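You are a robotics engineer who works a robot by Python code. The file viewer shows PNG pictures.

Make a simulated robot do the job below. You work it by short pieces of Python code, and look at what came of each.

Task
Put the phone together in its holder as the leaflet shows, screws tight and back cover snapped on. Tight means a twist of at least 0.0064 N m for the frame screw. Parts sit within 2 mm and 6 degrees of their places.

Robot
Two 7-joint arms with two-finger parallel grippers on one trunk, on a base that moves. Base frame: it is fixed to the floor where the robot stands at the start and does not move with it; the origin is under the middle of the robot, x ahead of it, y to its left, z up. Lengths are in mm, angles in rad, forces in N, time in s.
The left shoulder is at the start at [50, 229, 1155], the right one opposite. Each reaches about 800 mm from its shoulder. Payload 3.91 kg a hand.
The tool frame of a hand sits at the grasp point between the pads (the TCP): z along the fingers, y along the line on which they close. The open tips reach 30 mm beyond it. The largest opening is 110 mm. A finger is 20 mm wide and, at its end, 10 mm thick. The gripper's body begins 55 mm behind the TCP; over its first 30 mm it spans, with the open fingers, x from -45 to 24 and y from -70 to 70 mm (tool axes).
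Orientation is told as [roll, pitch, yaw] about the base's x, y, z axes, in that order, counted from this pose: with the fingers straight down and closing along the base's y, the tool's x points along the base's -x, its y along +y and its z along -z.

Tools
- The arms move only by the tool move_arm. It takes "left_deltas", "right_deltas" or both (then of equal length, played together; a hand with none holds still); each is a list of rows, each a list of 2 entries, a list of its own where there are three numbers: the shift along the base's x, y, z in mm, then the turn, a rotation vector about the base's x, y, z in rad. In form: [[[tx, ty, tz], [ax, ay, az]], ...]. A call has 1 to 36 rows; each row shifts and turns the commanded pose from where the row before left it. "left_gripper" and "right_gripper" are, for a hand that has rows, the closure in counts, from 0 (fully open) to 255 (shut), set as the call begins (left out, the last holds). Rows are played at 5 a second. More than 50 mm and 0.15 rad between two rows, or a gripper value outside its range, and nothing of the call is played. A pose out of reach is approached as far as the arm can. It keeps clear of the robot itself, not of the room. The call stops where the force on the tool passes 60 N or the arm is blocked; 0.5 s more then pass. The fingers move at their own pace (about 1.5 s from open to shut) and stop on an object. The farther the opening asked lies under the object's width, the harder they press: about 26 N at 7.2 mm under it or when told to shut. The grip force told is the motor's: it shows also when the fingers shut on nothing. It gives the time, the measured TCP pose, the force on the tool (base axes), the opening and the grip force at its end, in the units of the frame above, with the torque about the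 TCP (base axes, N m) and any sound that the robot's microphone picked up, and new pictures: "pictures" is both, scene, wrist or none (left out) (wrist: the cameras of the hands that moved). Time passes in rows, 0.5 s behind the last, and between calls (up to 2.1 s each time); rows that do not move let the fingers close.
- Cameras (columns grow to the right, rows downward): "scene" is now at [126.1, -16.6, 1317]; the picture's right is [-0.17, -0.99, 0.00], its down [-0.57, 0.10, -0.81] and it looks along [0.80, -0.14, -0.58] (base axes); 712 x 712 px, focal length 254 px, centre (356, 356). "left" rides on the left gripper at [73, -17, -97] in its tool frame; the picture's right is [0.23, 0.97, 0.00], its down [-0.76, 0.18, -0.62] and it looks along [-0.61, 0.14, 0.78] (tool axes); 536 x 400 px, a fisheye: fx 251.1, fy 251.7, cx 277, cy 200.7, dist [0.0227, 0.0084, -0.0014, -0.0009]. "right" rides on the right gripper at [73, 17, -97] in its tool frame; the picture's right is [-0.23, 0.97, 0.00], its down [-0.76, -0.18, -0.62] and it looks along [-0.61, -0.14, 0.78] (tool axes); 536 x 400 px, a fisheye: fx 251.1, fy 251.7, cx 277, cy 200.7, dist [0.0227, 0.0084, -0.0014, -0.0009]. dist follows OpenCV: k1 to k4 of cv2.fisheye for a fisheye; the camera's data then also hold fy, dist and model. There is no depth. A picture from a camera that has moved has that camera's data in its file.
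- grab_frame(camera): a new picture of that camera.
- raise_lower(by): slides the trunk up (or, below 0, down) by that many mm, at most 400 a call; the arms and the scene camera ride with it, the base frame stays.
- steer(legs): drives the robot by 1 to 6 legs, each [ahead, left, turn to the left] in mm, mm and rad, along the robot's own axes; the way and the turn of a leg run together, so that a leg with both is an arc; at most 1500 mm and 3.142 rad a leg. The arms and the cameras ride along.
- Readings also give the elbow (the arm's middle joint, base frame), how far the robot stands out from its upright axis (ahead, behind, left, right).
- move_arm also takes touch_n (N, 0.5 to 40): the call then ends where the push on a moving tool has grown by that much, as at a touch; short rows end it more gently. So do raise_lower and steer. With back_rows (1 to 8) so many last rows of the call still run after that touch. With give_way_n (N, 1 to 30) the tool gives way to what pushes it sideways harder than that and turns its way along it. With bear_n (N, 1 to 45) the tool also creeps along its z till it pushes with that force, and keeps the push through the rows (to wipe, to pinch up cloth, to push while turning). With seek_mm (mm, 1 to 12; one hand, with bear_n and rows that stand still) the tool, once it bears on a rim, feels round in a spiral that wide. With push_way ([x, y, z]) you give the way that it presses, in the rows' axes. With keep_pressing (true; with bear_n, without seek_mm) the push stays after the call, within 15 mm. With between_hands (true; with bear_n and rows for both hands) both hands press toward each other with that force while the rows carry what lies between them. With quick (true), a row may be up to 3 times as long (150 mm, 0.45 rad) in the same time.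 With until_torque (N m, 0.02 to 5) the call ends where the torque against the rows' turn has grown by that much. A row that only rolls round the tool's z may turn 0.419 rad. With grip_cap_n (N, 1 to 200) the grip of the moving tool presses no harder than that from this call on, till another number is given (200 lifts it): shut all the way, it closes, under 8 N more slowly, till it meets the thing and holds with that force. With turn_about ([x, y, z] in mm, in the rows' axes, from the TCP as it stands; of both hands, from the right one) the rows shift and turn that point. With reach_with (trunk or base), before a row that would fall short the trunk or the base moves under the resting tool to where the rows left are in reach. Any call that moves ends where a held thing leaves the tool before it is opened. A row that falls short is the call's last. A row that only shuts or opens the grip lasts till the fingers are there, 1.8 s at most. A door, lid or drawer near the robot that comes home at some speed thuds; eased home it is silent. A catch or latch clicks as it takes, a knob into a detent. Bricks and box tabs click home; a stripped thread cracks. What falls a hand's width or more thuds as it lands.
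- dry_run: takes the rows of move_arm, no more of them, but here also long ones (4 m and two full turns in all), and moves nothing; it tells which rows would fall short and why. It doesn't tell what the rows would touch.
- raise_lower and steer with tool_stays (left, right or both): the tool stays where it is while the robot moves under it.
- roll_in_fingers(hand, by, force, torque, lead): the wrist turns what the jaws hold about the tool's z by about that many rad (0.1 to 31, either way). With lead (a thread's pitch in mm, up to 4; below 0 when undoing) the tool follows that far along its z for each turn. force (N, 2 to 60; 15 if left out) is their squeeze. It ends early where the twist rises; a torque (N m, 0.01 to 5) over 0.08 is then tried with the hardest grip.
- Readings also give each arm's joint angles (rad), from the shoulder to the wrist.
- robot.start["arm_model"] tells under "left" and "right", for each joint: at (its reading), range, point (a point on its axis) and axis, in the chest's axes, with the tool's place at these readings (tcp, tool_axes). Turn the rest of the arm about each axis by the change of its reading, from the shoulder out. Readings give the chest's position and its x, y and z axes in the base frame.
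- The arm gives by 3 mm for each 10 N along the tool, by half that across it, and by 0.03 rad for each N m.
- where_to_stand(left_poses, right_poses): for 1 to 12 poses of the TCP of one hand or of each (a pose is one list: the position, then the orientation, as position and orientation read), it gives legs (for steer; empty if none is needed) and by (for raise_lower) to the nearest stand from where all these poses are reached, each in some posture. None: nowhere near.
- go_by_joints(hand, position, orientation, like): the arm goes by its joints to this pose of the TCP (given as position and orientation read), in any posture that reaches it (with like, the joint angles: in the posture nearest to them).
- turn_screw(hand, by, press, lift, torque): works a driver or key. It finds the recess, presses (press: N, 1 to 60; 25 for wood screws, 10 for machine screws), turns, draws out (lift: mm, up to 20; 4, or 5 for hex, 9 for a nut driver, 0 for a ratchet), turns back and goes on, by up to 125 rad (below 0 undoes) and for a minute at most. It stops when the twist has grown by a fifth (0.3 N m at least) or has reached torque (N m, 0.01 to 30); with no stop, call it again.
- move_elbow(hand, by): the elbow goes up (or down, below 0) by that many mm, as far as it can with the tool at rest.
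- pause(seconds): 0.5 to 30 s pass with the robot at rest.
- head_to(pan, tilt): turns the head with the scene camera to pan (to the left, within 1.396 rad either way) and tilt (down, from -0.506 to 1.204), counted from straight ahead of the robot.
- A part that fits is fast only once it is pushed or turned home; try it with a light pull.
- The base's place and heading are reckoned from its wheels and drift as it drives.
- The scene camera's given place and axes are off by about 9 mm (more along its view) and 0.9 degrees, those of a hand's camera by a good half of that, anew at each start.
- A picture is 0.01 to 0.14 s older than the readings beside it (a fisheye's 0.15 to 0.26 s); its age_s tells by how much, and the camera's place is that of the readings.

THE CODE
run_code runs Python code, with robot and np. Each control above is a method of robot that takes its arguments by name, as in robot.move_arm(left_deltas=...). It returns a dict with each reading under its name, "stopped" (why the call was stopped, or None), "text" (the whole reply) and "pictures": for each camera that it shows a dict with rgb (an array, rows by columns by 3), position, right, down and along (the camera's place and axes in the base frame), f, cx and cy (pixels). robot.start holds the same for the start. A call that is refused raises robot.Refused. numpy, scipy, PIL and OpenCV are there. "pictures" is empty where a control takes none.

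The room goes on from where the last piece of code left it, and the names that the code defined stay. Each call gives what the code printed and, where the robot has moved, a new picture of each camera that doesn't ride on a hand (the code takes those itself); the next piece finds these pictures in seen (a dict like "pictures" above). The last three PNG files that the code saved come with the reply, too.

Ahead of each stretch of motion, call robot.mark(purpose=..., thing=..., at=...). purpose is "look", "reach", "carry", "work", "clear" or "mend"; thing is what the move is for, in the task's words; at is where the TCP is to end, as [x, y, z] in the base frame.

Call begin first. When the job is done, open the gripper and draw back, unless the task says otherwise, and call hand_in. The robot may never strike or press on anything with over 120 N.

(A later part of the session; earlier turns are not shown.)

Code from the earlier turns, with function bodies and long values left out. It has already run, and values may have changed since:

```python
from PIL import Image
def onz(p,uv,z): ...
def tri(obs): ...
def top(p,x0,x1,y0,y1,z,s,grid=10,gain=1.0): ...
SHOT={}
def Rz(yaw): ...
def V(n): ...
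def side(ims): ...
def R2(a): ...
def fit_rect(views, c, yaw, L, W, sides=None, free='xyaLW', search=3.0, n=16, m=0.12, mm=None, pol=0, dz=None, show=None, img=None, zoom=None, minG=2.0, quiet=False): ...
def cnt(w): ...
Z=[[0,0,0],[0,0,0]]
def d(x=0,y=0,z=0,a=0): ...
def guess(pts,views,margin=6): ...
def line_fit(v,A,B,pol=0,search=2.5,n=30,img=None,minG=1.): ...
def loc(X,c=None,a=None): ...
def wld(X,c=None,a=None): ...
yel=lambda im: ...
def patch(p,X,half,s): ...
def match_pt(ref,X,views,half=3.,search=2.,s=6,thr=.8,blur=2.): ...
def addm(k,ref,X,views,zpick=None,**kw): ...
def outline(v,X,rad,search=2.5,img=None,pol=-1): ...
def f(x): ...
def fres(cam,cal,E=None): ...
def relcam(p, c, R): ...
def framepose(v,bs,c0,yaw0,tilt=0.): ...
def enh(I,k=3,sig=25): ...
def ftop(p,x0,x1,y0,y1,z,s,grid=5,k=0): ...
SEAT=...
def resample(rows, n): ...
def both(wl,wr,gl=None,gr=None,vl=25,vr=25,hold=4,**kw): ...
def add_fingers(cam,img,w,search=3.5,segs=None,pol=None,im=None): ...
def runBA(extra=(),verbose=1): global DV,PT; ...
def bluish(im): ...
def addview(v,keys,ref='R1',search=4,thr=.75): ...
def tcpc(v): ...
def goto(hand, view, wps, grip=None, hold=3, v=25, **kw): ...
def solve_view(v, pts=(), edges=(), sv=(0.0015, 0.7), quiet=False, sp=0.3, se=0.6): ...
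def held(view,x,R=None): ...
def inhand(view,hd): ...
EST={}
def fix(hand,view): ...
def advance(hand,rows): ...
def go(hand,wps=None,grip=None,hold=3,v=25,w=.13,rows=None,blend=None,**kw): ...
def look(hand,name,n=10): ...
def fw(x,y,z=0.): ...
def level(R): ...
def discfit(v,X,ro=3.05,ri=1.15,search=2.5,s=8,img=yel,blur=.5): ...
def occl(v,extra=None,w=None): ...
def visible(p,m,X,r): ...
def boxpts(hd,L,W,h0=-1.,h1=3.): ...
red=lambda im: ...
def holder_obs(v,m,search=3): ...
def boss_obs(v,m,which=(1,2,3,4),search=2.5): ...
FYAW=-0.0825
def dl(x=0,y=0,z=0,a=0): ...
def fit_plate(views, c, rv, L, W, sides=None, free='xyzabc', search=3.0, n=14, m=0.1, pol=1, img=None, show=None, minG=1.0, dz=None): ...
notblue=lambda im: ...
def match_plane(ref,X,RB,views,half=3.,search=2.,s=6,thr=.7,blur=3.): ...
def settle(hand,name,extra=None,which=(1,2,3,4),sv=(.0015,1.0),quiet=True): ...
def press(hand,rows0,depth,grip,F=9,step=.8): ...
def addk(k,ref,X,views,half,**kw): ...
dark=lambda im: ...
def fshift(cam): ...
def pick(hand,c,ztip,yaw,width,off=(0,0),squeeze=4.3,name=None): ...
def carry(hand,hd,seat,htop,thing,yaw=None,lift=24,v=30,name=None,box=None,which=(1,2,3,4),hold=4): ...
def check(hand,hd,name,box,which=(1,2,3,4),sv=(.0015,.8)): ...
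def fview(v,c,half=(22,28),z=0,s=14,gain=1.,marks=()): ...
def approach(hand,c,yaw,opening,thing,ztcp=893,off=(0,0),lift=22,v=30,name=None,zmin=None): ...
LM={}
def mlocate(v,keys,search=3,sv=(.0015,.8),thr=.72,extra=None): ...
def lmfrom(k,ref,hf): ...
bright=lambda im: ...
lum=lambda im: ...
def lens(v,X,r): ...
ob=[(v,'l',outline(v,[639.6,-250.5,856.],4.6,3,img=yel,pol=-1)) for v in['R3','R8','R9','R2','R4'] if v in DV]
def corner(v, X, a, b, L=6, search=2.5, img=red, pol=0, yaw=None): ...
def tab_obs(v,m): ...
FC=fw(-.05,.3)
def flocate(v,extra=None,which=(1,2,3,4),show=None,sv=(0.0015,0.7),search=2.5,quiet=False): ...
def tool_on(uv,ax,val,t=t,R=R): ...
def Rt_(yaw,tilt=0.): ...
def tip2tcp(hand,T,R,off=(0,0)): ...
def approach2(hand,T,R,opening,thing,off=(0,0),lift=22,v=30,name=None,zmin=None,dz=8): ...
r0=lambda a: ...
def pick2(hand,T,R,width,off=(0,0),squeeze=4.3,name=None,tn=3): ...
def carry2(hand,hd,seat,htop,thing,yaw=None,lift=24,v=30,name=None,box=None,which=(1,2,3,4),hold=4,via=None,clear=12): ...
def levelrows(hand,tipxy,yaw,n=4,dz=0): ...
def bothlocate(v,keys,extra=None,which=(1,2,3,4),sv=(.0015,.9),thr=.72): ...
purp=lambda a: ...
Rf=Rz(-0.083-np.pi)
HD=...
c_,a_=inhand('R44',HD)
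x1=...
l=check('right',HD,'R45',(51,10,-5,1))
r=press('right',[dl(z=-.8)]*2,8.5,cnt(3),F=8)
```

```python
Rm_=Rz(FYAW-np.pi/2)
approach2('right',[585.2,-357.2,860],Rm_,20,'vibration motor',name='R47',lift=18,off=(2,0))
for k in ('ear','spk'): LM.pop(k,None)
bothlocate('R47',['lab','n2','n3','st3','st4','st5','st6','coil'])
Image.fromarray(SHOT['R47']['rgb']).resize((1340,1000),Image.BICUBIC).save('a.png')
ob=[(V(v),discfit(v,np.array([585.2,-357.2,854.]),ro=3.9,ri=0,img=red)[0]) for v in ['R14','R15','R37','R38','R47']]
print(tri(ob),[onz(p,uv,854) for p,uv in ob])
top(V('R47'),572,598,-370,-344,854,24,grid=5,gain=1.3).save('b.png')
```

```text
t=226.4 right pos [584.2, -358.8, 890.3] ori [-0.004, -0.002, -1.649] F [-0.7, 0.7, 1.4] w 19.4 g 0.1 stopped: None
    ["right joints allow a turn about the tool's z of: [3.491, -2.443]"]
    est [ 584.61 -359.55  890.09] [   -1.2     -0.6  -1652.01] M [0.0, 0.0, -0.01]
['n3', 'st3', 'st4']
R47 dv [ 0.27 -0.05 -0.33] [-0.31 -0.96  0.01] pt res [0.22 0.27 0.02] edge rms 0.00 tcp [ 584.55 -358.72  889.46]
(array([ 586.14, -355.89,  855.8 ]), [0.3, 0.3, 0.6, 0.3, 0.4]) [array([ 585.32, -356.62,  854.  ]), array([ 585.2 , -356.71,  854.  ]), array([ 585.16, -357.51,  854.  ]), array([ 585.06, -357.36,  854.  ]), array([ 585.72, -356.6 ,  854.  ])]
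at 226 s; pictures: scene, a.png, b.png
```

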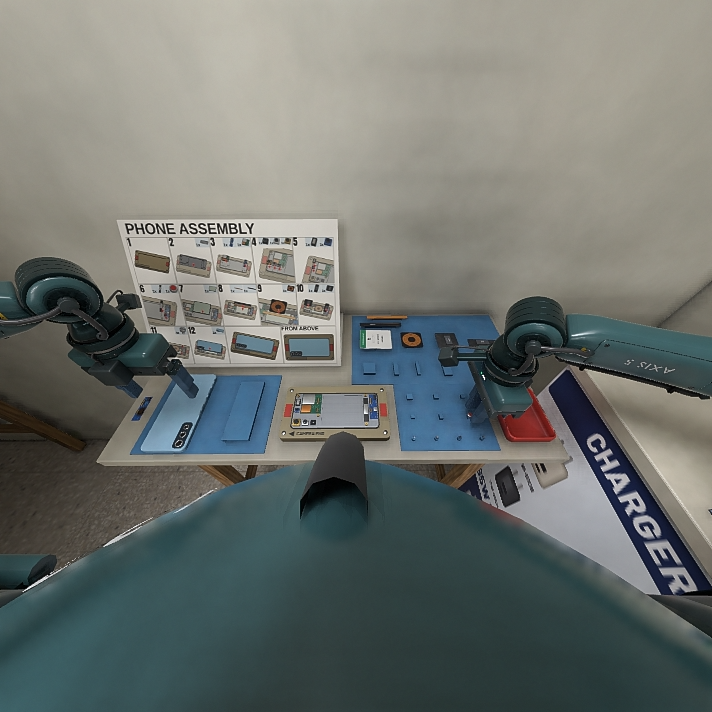

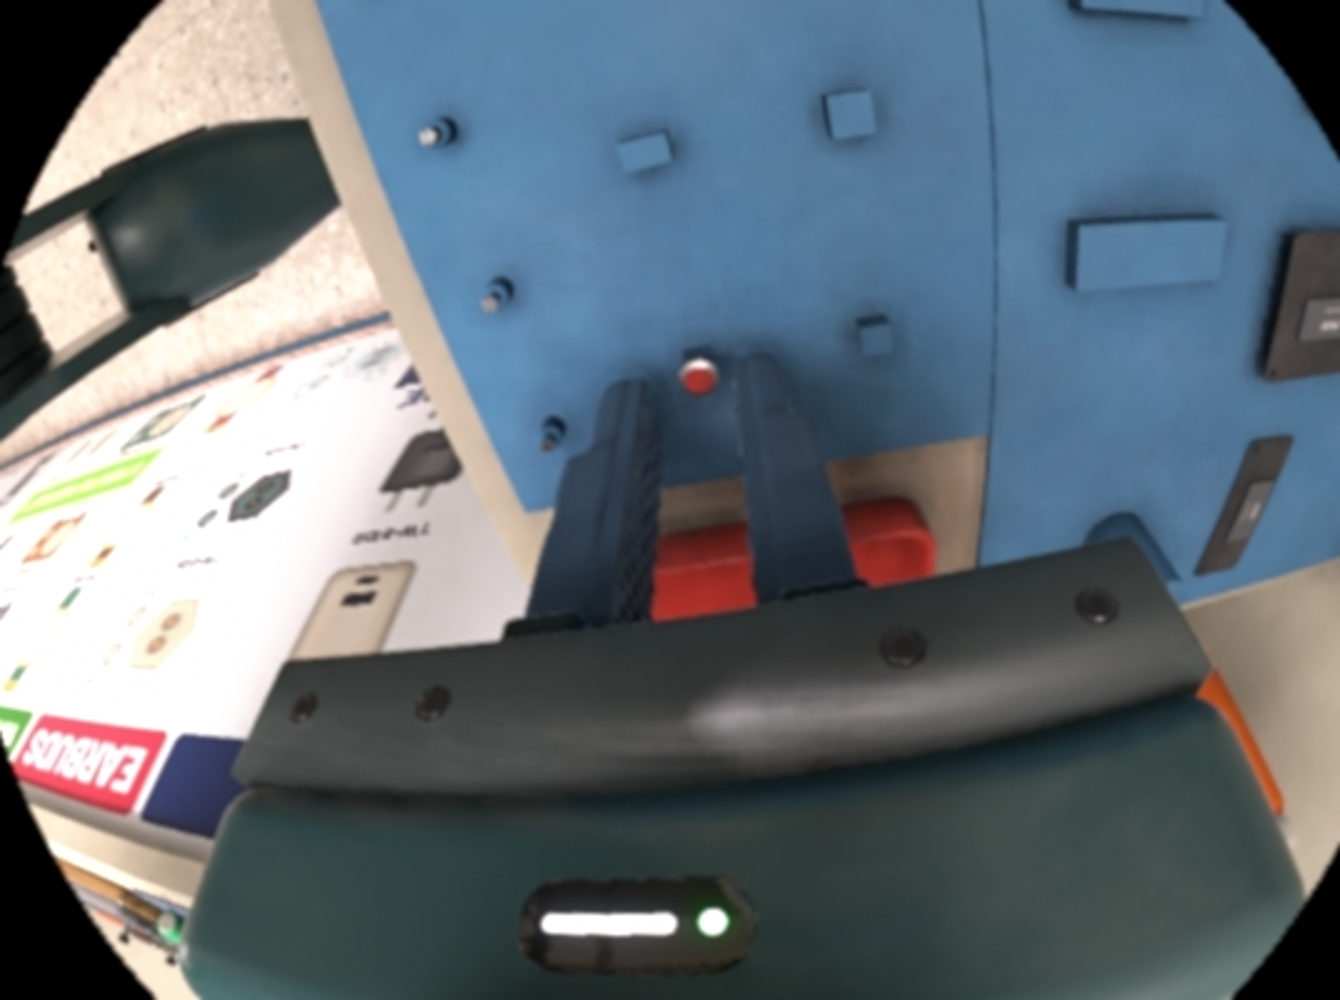

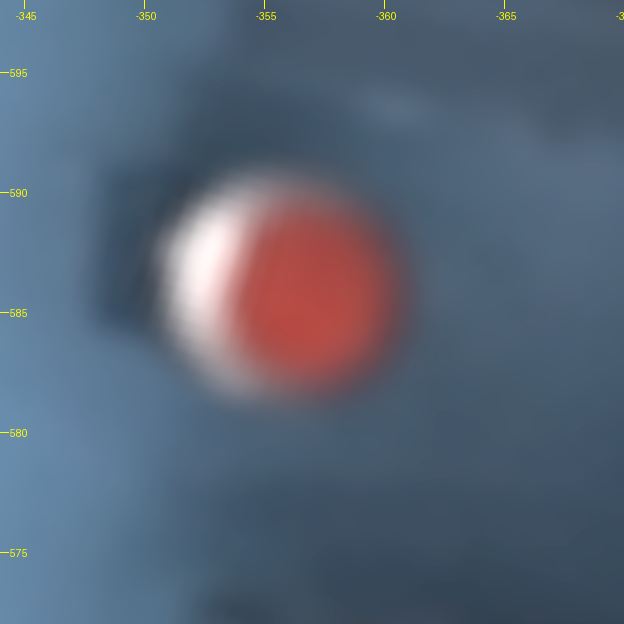

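```python
r=pick2('right',[585.8,-356.6,851.4],Rm_,9.5,off=(2,0),squeeze=3.6,name='R48')
if r:
    bothlocate('R48',['lab','n2','n3','st3','st4','st5','st6','coil'])
    c=onz(V('R48'),discfit('R48',np.array([585.7,-356.6,854.]),ro=3.9,ri=0,img=red)[0],854); print(c)
    HD=list(held('R48',[*c,FYAW])); print(HD[0])
    top(V('R48'),572,598,-370,-344,854,24,grid=5,gain=1.3).save('b.png')
```

```text
pick tcp [ 585.39 -359.27  881.4 ]
t=227.5 right pos [585.3, -359.0, 881.8] ori [-0.004, -0.002, -1.649] F [1.0, 0.0, 0.9] w 19.4 g 0.2 stopped: None
    ["right joints allow a turn about the tool's z of: [3.491, -2.443]"]
    est [ 585.39 -359.27  881.4 ] [    0.     -0.  -1653.3] M [-0.01, 0.01, -0.03]
t=228.7 right pos [585.3, -359.0, 881.7] ori [-0.004, -0.002, -1.649] F [0.4, -0.2, 0.0] w 8.9 g 15.6 stopped: None
    ["right joints allow a turn about the tool's z of: [3.491, -2.443]"]
    est [ 585.39 -359.27  881.4 ] [    0.     -0.  -1653.3] M [-0.01, -0.01, 0.03]
['n3', 'st3', 'st4']
R48 dv [ 0.08  0.09 -0.39] [-0.08 -0.35  0.31] pt res [0.31 0.23 0.15] edge rms 0.00 tcp [ 585.36 -359.17  880.93]
[ 585.68 -356.54  854.  ]
[ 2.64  0.11 26.93]
at 229 s; pictures: scene, b.png
```

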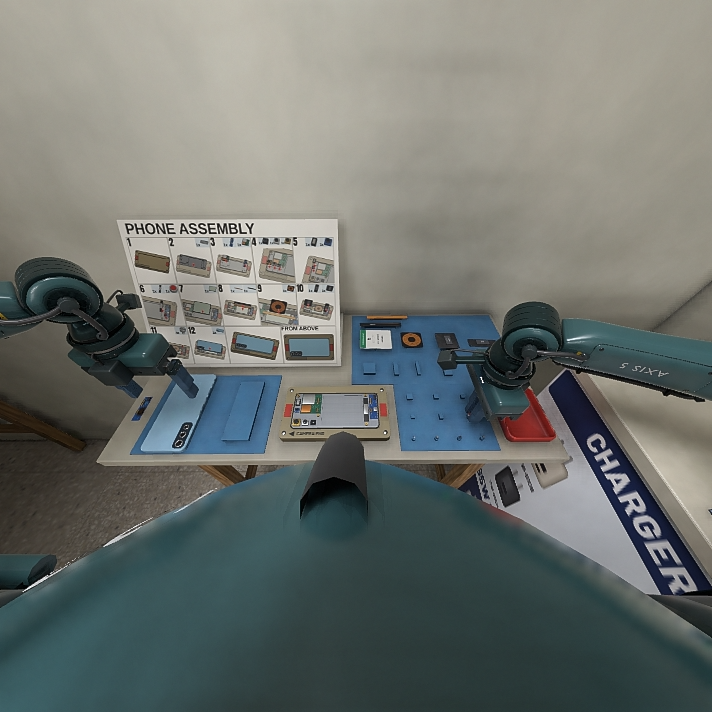

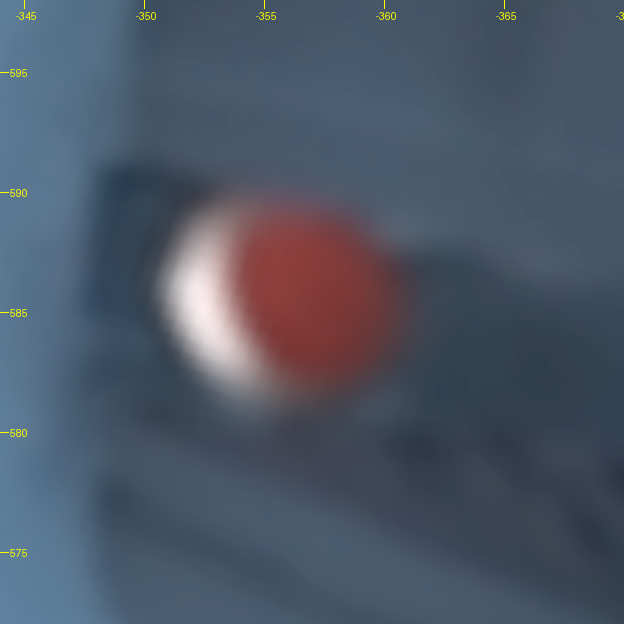

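```python
LM.pop('mo',None)
HD[1]=Rm_.T@R2(FYAW)
l=carry2('right',HD,SEAT['motor'],8.5,'vibration motor',name='R49',box=(10,10,-5,1),lift=24)
l=check('right',HD,'R49',(10,10,-5,1))
c_,a_=inhand('R49',HD); print(loc(onz(V('R49'),discfit('R49',c_,ro=3.9,ri=0,img=red)[0],c_[2]),FC,FYAW))
side([fview('R49',(-25,-68),half=(20,20),z=z,s=18,gain=1.3,marks=[m]) for z,m in((l[2],(l[0],l[1],9.4,9.4)),(0,SEAT['motor']))]).save('b.png')
```

```text
t=232.6 right pos [581.8, -172.1, 894.0] ori [-0.004, -0.002, -1.649] F [0.1, 0.2, -0.3] w 8.9 g 16.3 stopped: None
    ["right joints allow a turn about the tool's z of: [3.142, -2.967]"]
    est [ 582.24 -171.41  894.13] [   -1.2     -0.6  -1652.01] M [-0.01, 0.0, 0.03]
R49 ['H2', 'F1', 'F2', 'Tr1', 'Tr4'] dv [-0.92  0.84 -0.53] part [-29.4  -73.08   9.42] yaw 0.0015 tips 6.35
R49 ['H2', 'F1', 'F2', 'Tr1', 'Tr4'] dv [-0.18  0.11 -0.43] part [-29.53 -72.88   9.83] yaw 0.0019 tips 6.76
[-29.67 -73.16   9.83]
at 233 s; pictures: scene, b.png
```

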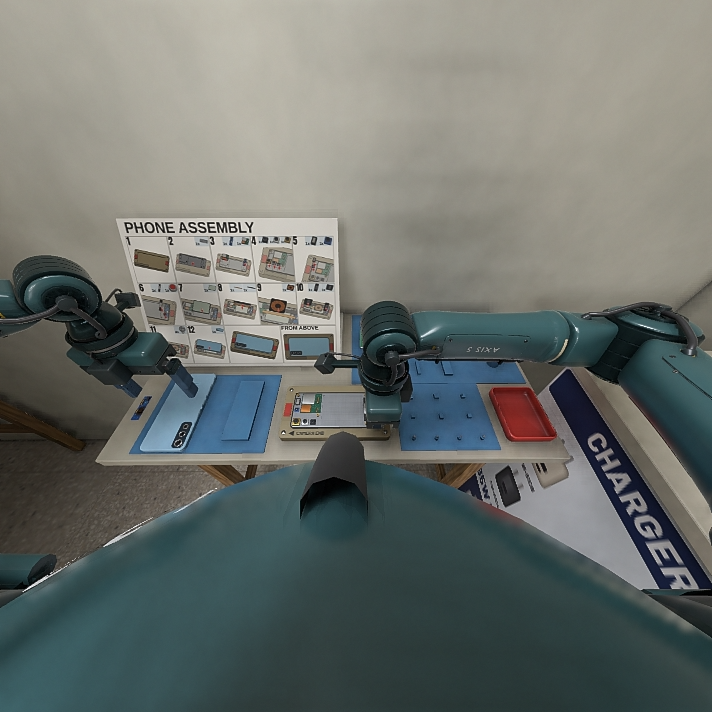

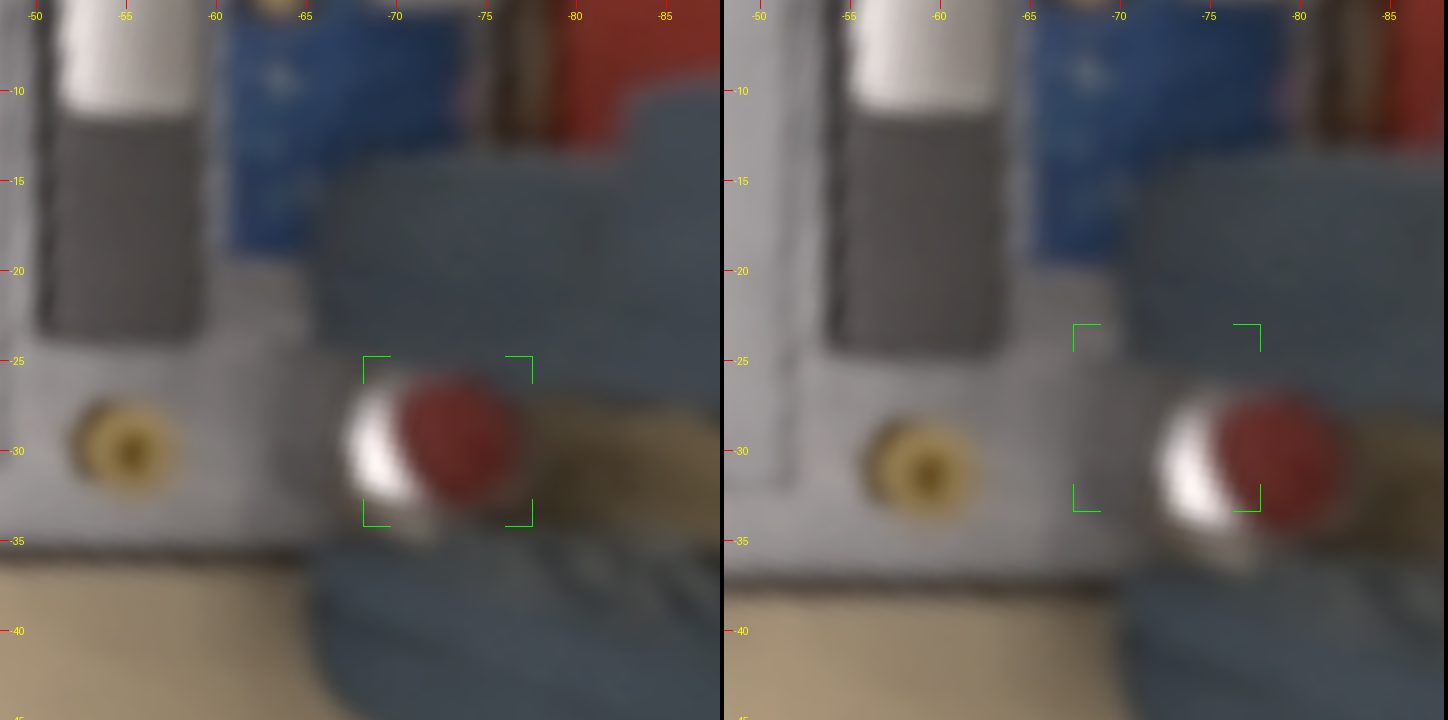

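```python
r=go('right',rows=[dl(.6,.25,-1.2),dl(.6,.25,-1.1),dl(.1,0,-.8),dl(z=-.6)],hold=3,touch_n=2.5)
l=check('right',HD,'R50',(10,10,-5,1))
c_,a_=inhand('R50',HD); print(loc(onz(V('R50'),discfit('R50',c_,ro=3.9,ri=0,img=red)[0],c_[2]),FC,FYAW))
side([fview('R50',(-25,-68),half=(20,20),z=z,s=18,gain=1.3,marks=[m]) for z,m in((l[2],(l[0],l[1],9.4,9.4)),(0,SEAT['motor']))]).save('b.png')
```

```text
t=234.2 right pos [581.8, -172.1, 892.8] ori [-0.004, -0.002, -1.649] F [-0.4, -0.5, 0.2] w 8.9 g 15.8 stopped: None
    ["right joints allow a turn about the tool's z of: [3.142, -2.967]"]
    est [ 582.47 -170.87  891.81] [   -1.76    -1.03 -1651.35] M [0.01, 0.01, -0.03]
R50 ['H2', 'F1', 'F2', 'Tr1', 'Tr4'] dv [-0.13  0.59 -0.08] part [-28.45 -72.79   6.59] yaw 0.0023 tips 3.52
[-28.58 -73.05   6.59]
at 234 s; pictures: scene, b.png
```

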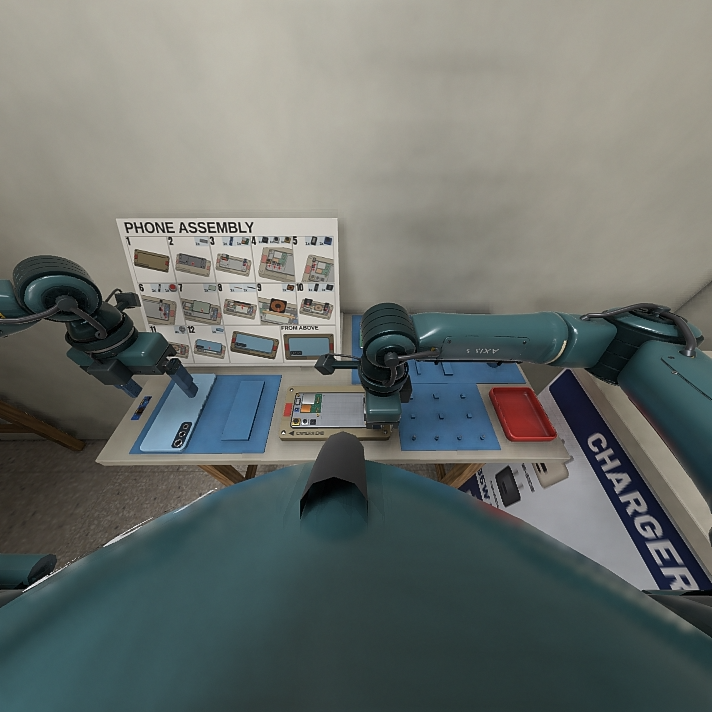

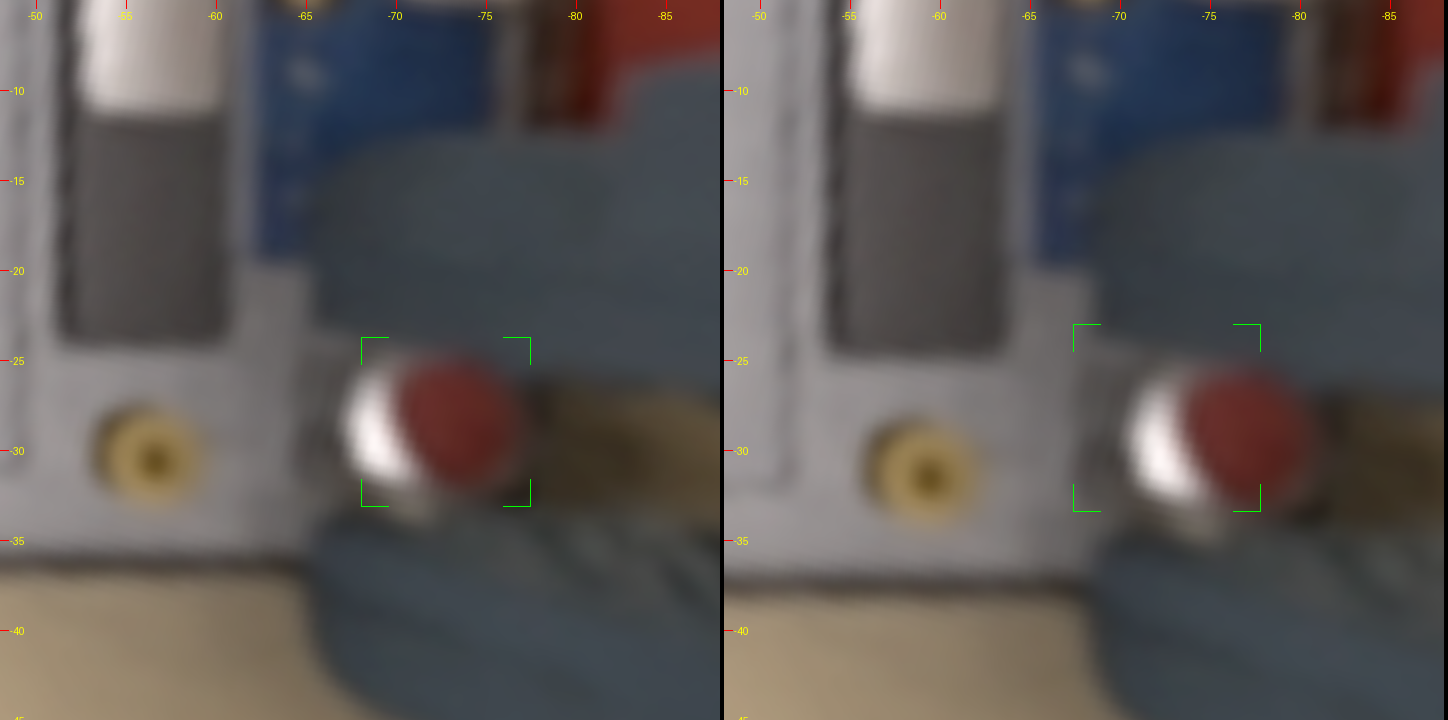

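```python
HD[0][0]-=.15
r=go('right',rows=[dl(.15,.2,-.8),dl(.1,.15,-.7),dl(z=-.6),dl(z=-.5),dl(z=-.4)],hold=3,touch_n=2.5)
l=check('right',HD,'R51',(10,10,-5,1))
side([fview('R51',(-25,-68),half=(20,20),z=z,s=18,gain=1.3,marks=[m]) for z,m in((l[2],(l[0],l[1],9.4,9.4)),(0,SEAT['motor']))]).save('b.png')
if abs(l[1]+72.6)<.6 and abs(l[0]+28.2)<.6 and l[2]<4.6:
    robot.mark(purpose='clear',thing='vibration motor',at=list(map(float,EST['right'][0]+[0,0,6])))
    r=go('right',rows=[Z]*3+[dl(z=1.8),dl(z=2.4),dl(z=2.0)],grip=cnt(13.5),hold=3)
    look('right','R52'); flocate('R52',quiet=True); fix('right','R52'); print(loc(EST['right'][0]-[0,0,30],FC,FYAW))
    side([fview('R52',(-25,-68),half=(20,20),z=z,s=18,gain=1.3,marks=[SEAT['motor']]) for z in(0,2.5)]).save('a.png')
```

```text
t=236.0 right pos [583.4, -170.2, 888.7] ori [-0.004, -0.002, -1.649] F [-0.1, -1.0, 1.3] w 8.9 g 16.0 stopped: None
    ["right joints allow a turn about the tool's z of: [3.142, -2.967]"]
    est [ 582.5  -170.93  889.27] [   -2.      -1.38 -1651.02] M [-0.06, 0.0, 0.0]
R51 ['H2', 'F1', 'F2', 'Tr1', 'Tr4'] dv [ 0.29 -0.64 -0.26] part [-27.73 -71.99   3.37] yaw 0.0029 tips 0.31
at 236 s; pictures: scene, b.png
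```

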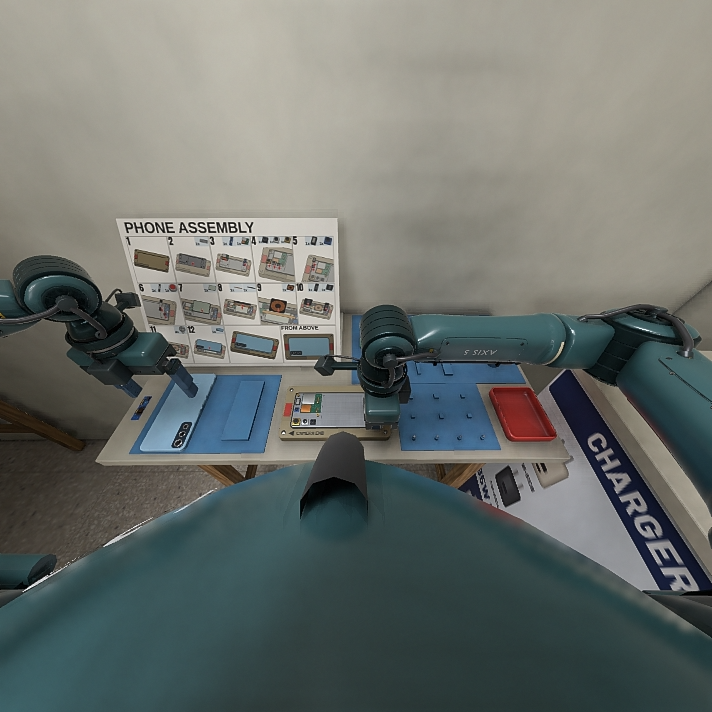

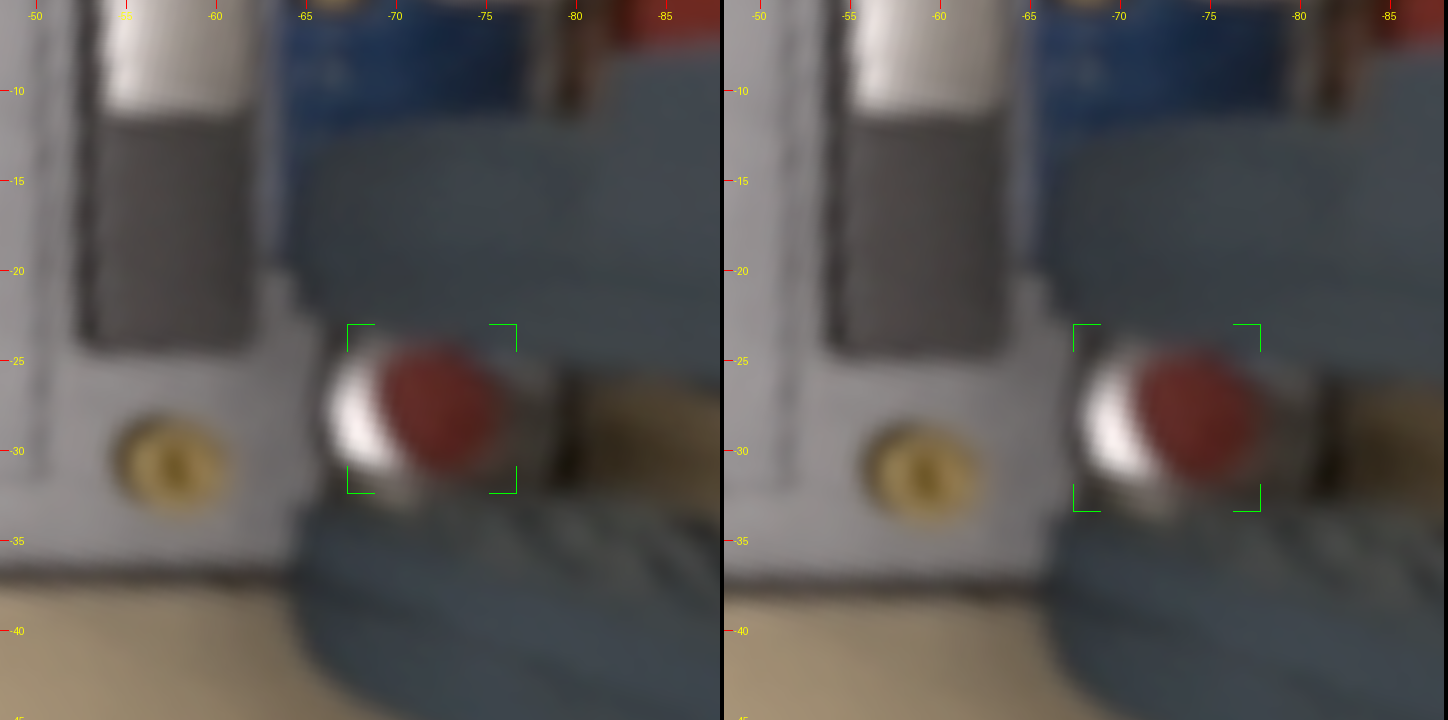

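```python
robot.mark(purpose='clear',thing='vibration motor',at=list(map(float,EST['right'][0]+[0,0,6])))
r=go('right',rows=[Z]*3+[dl(z=1.8),dl(z=2.4),dl(z=2.0)],grip=cnt(13.5),hold=3)
look('right','R52'); flocate('R52',quiet=True); fix('right','R52'); print(loc(EST['right'][0]-[0,0,30],FC,FYAW))
side([fview('R52',(-25,-68),half=(20,20),z=z,s=18,gain=1.3,marks=[SEAT['motor']]) for z in(0,2.5)]).save('a.png')
```

```text
t=238.2 right pos [583.9, -171.1, 894.9] ori [-0.004, -0.002, -1.649] F [-0.1, -0.6, 0.4] w 12.9 g 0.2 stopped: None
    ["right joints allow a turn about the tool's z of: [3.142, -2.967]"]
    est [ 583.01 -170.38  895.26] [   -2.      -1.14 -1650.44] M [0.01, 0.03, 0.01]
[-27.96 -74.48   6.56]
at 238 s; pictures: scene, a.png
```

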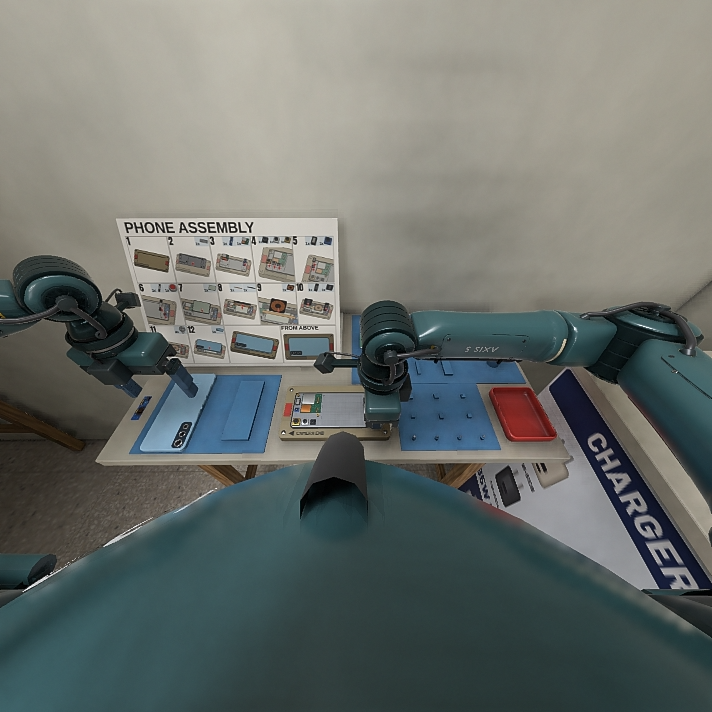

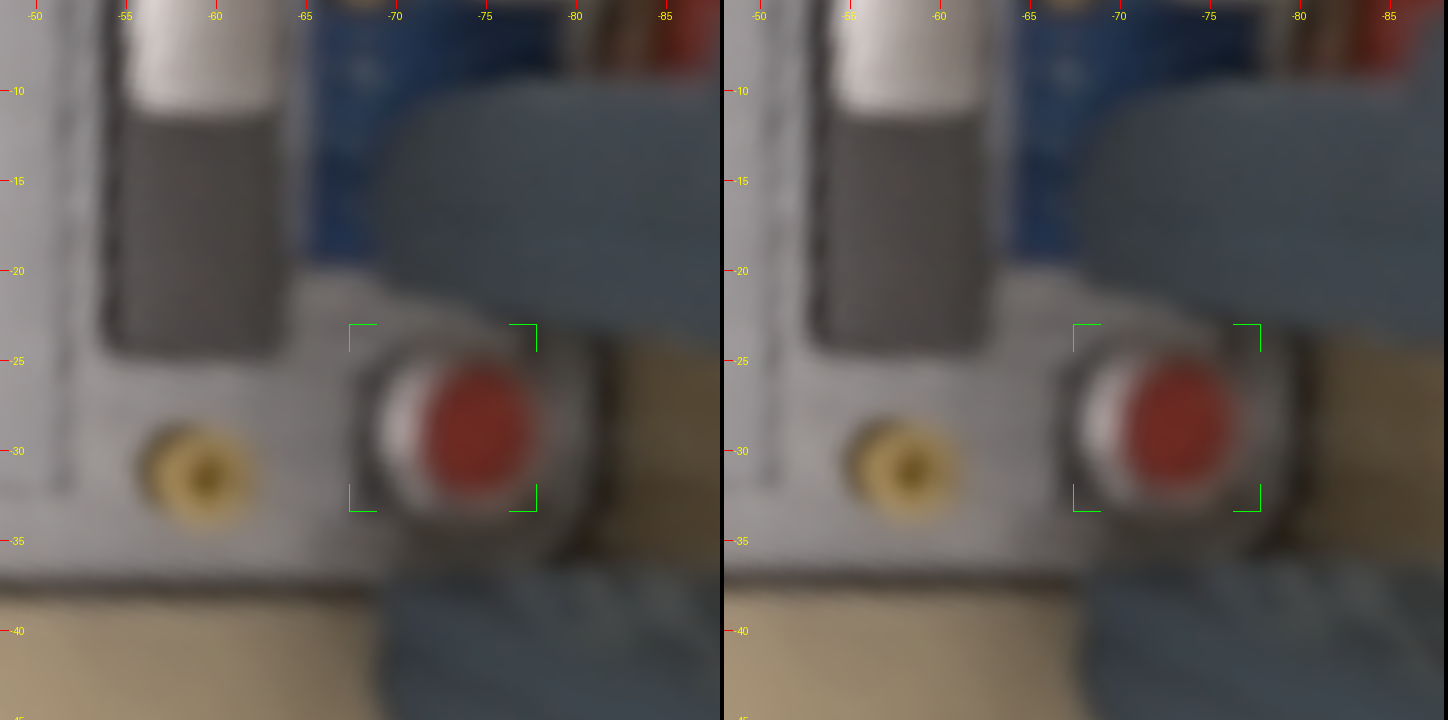

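```python
robot.mark(purpose='work',thing='vibration motor',at=list(map(float,fw(-28.2,-76.5,32.5))))
r=go('right',rows=[Z]*2+[dl(0,-.1,-.6)]*2+[dl(0,-.25,-.6)]*7+[dl(0,0,-.6)]*3,grip=cnt(3),hold=0,touch_n=8)
print(r.get('heard'),loc(EST['right'][0]-[0,0,30],FC,FYAW))
```

```text
t=241.4 right pos [583.5, -172.2, 890.6] ori [-0.003, -0.002, -1.649] F [-0.8, -0.7, 7.7] w 3.8 g 0.0 stopped: None
    ["right joints allow a turn about the tool's z of: [3.142, -2.967]", 'heard: snap']
    est [ 582.68 -172.33  888.11] [   -2.22    -1.26 -1650.26] M [-0.02, 0.02, -0.01]
snap [-27.96 -76.43  -0.64]
at 241 s; pictures: scene
```

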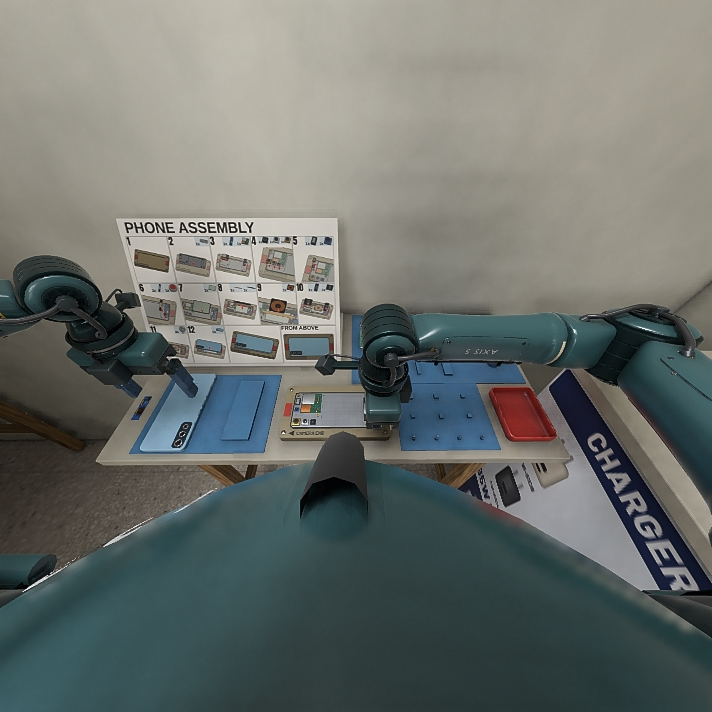

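```python
side([top(V(v),760,930,-330,-130,851,4.4,grid=10,gain=1.2) for v in ['P1r','R1']]).save('a.png')
side([top(V(v),760,930,-330,-130,851,4.4,grid=10,gain=1.2) for v in ['R42','R24']]).save('b.png')
side([Image.fromarray(SHOT[v]['rgb']).resize((804,600)) for v in ['R42','R43']]).save('c.png')
print([k for k in SHOT if SHOT[k]['cam']=='scene'])
```

```text
['P1s', 'S30']
at 241 s; pictures: a.png, b.png, c.png
```

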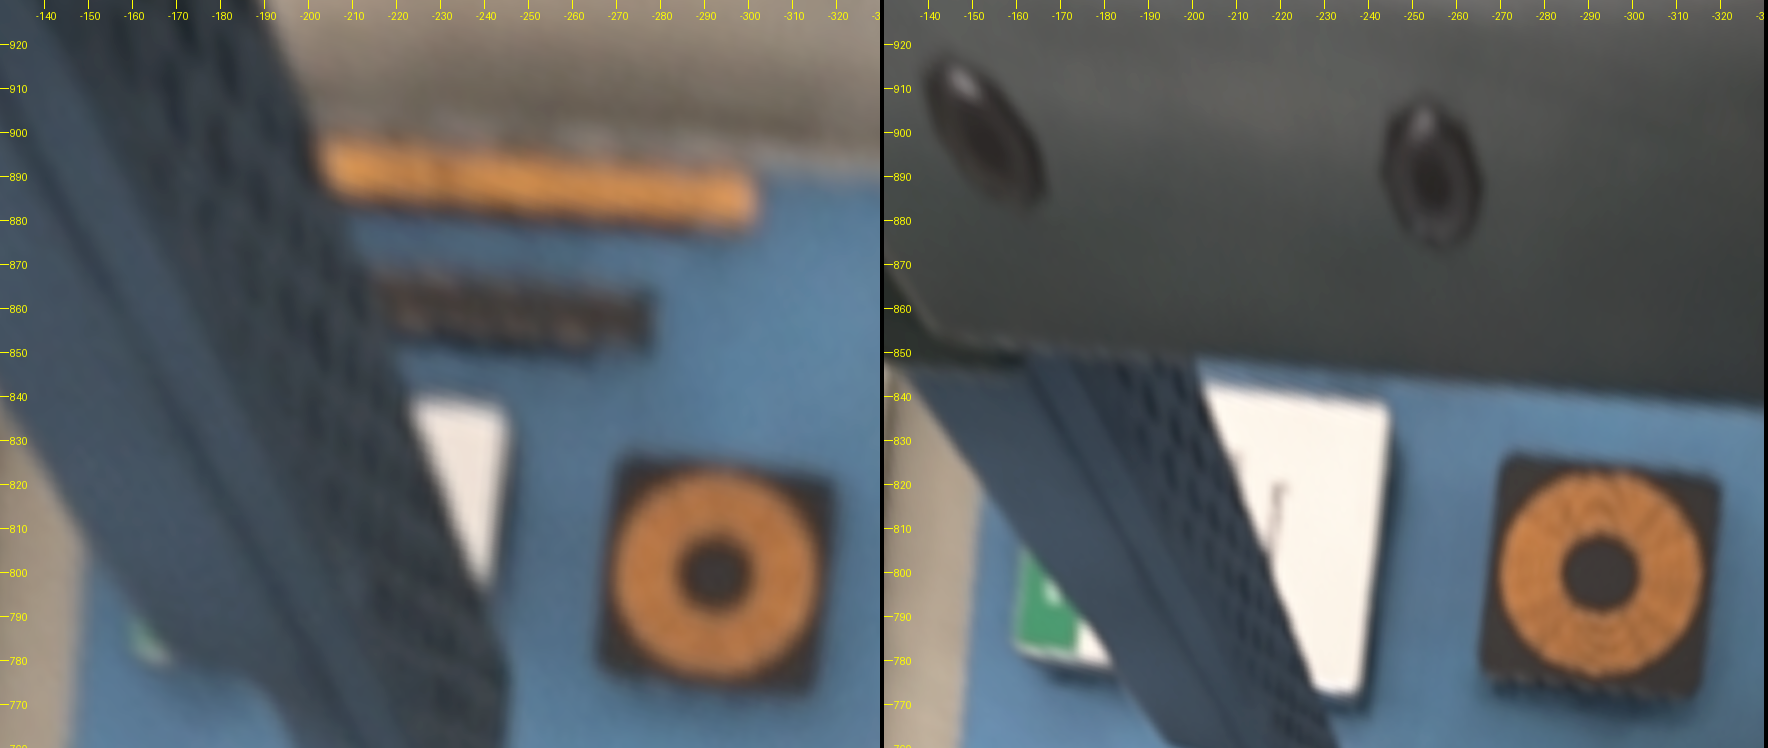

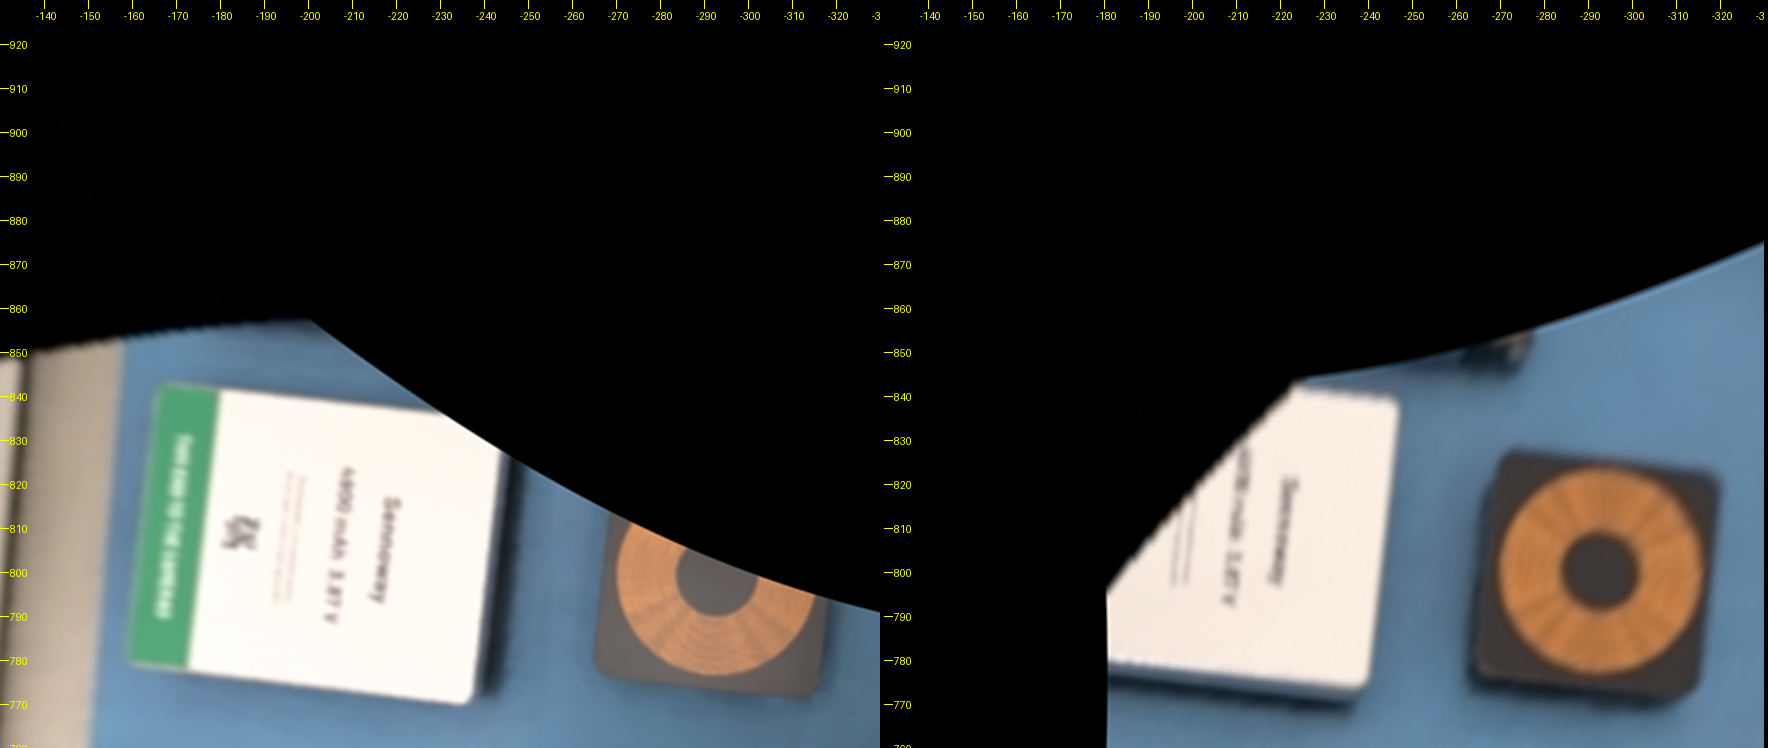

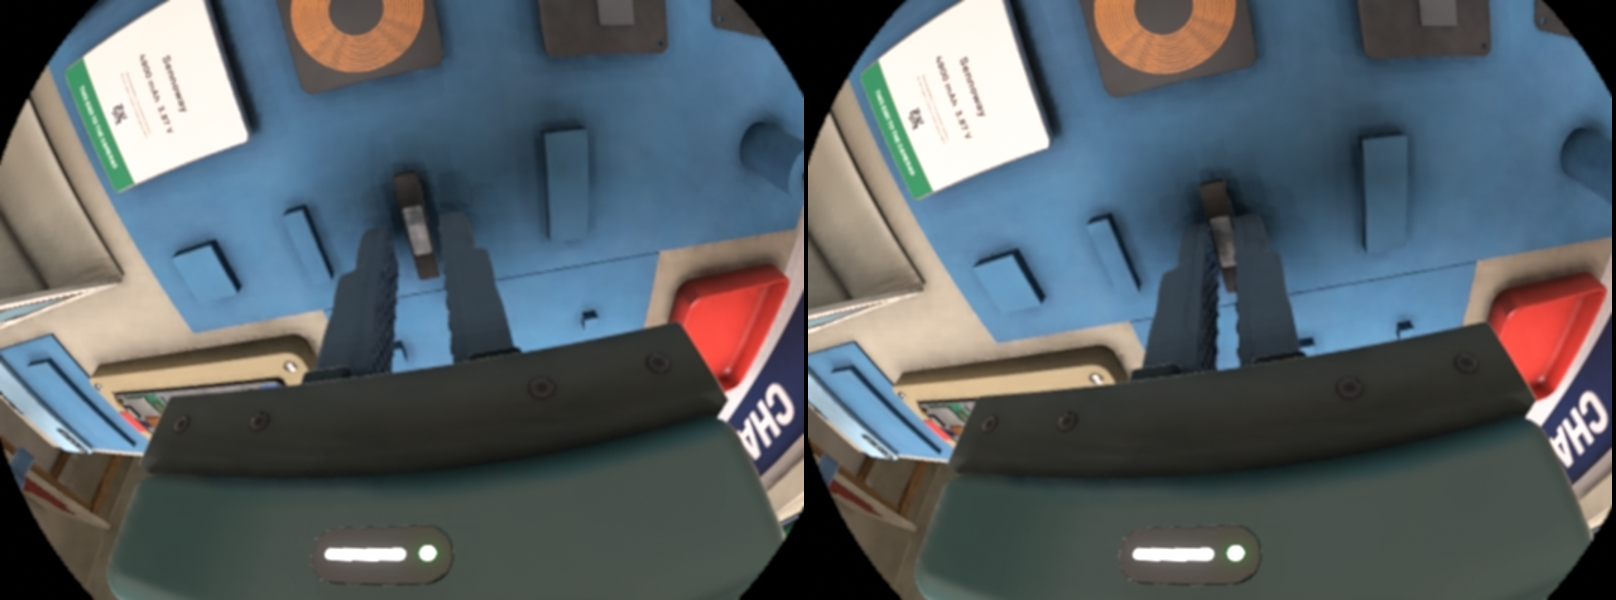

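```python
side([Image.fromarray(robot.start['pictures']['scene']['rgb']).resize((890,890)),Image.fromarray(SHOT['P1s']['rgb']).resize((890,890))]).save('a.png')
side([top(V('S30'),500,1500,-200,1400,0,.55,grid=100,gain=1.3),top(V('P1r'),500,1500,-1400,200,0,.55,grid=100,gain=1.3)]).save('b.png')
side([top(V(v),500,1500,-1400,200,0,.55,grid=100,gain=1.3) for v in('R1','R30')]).save('c.png')
```

```text
at 241 s; pictures: a.png, b.png, c.png
```

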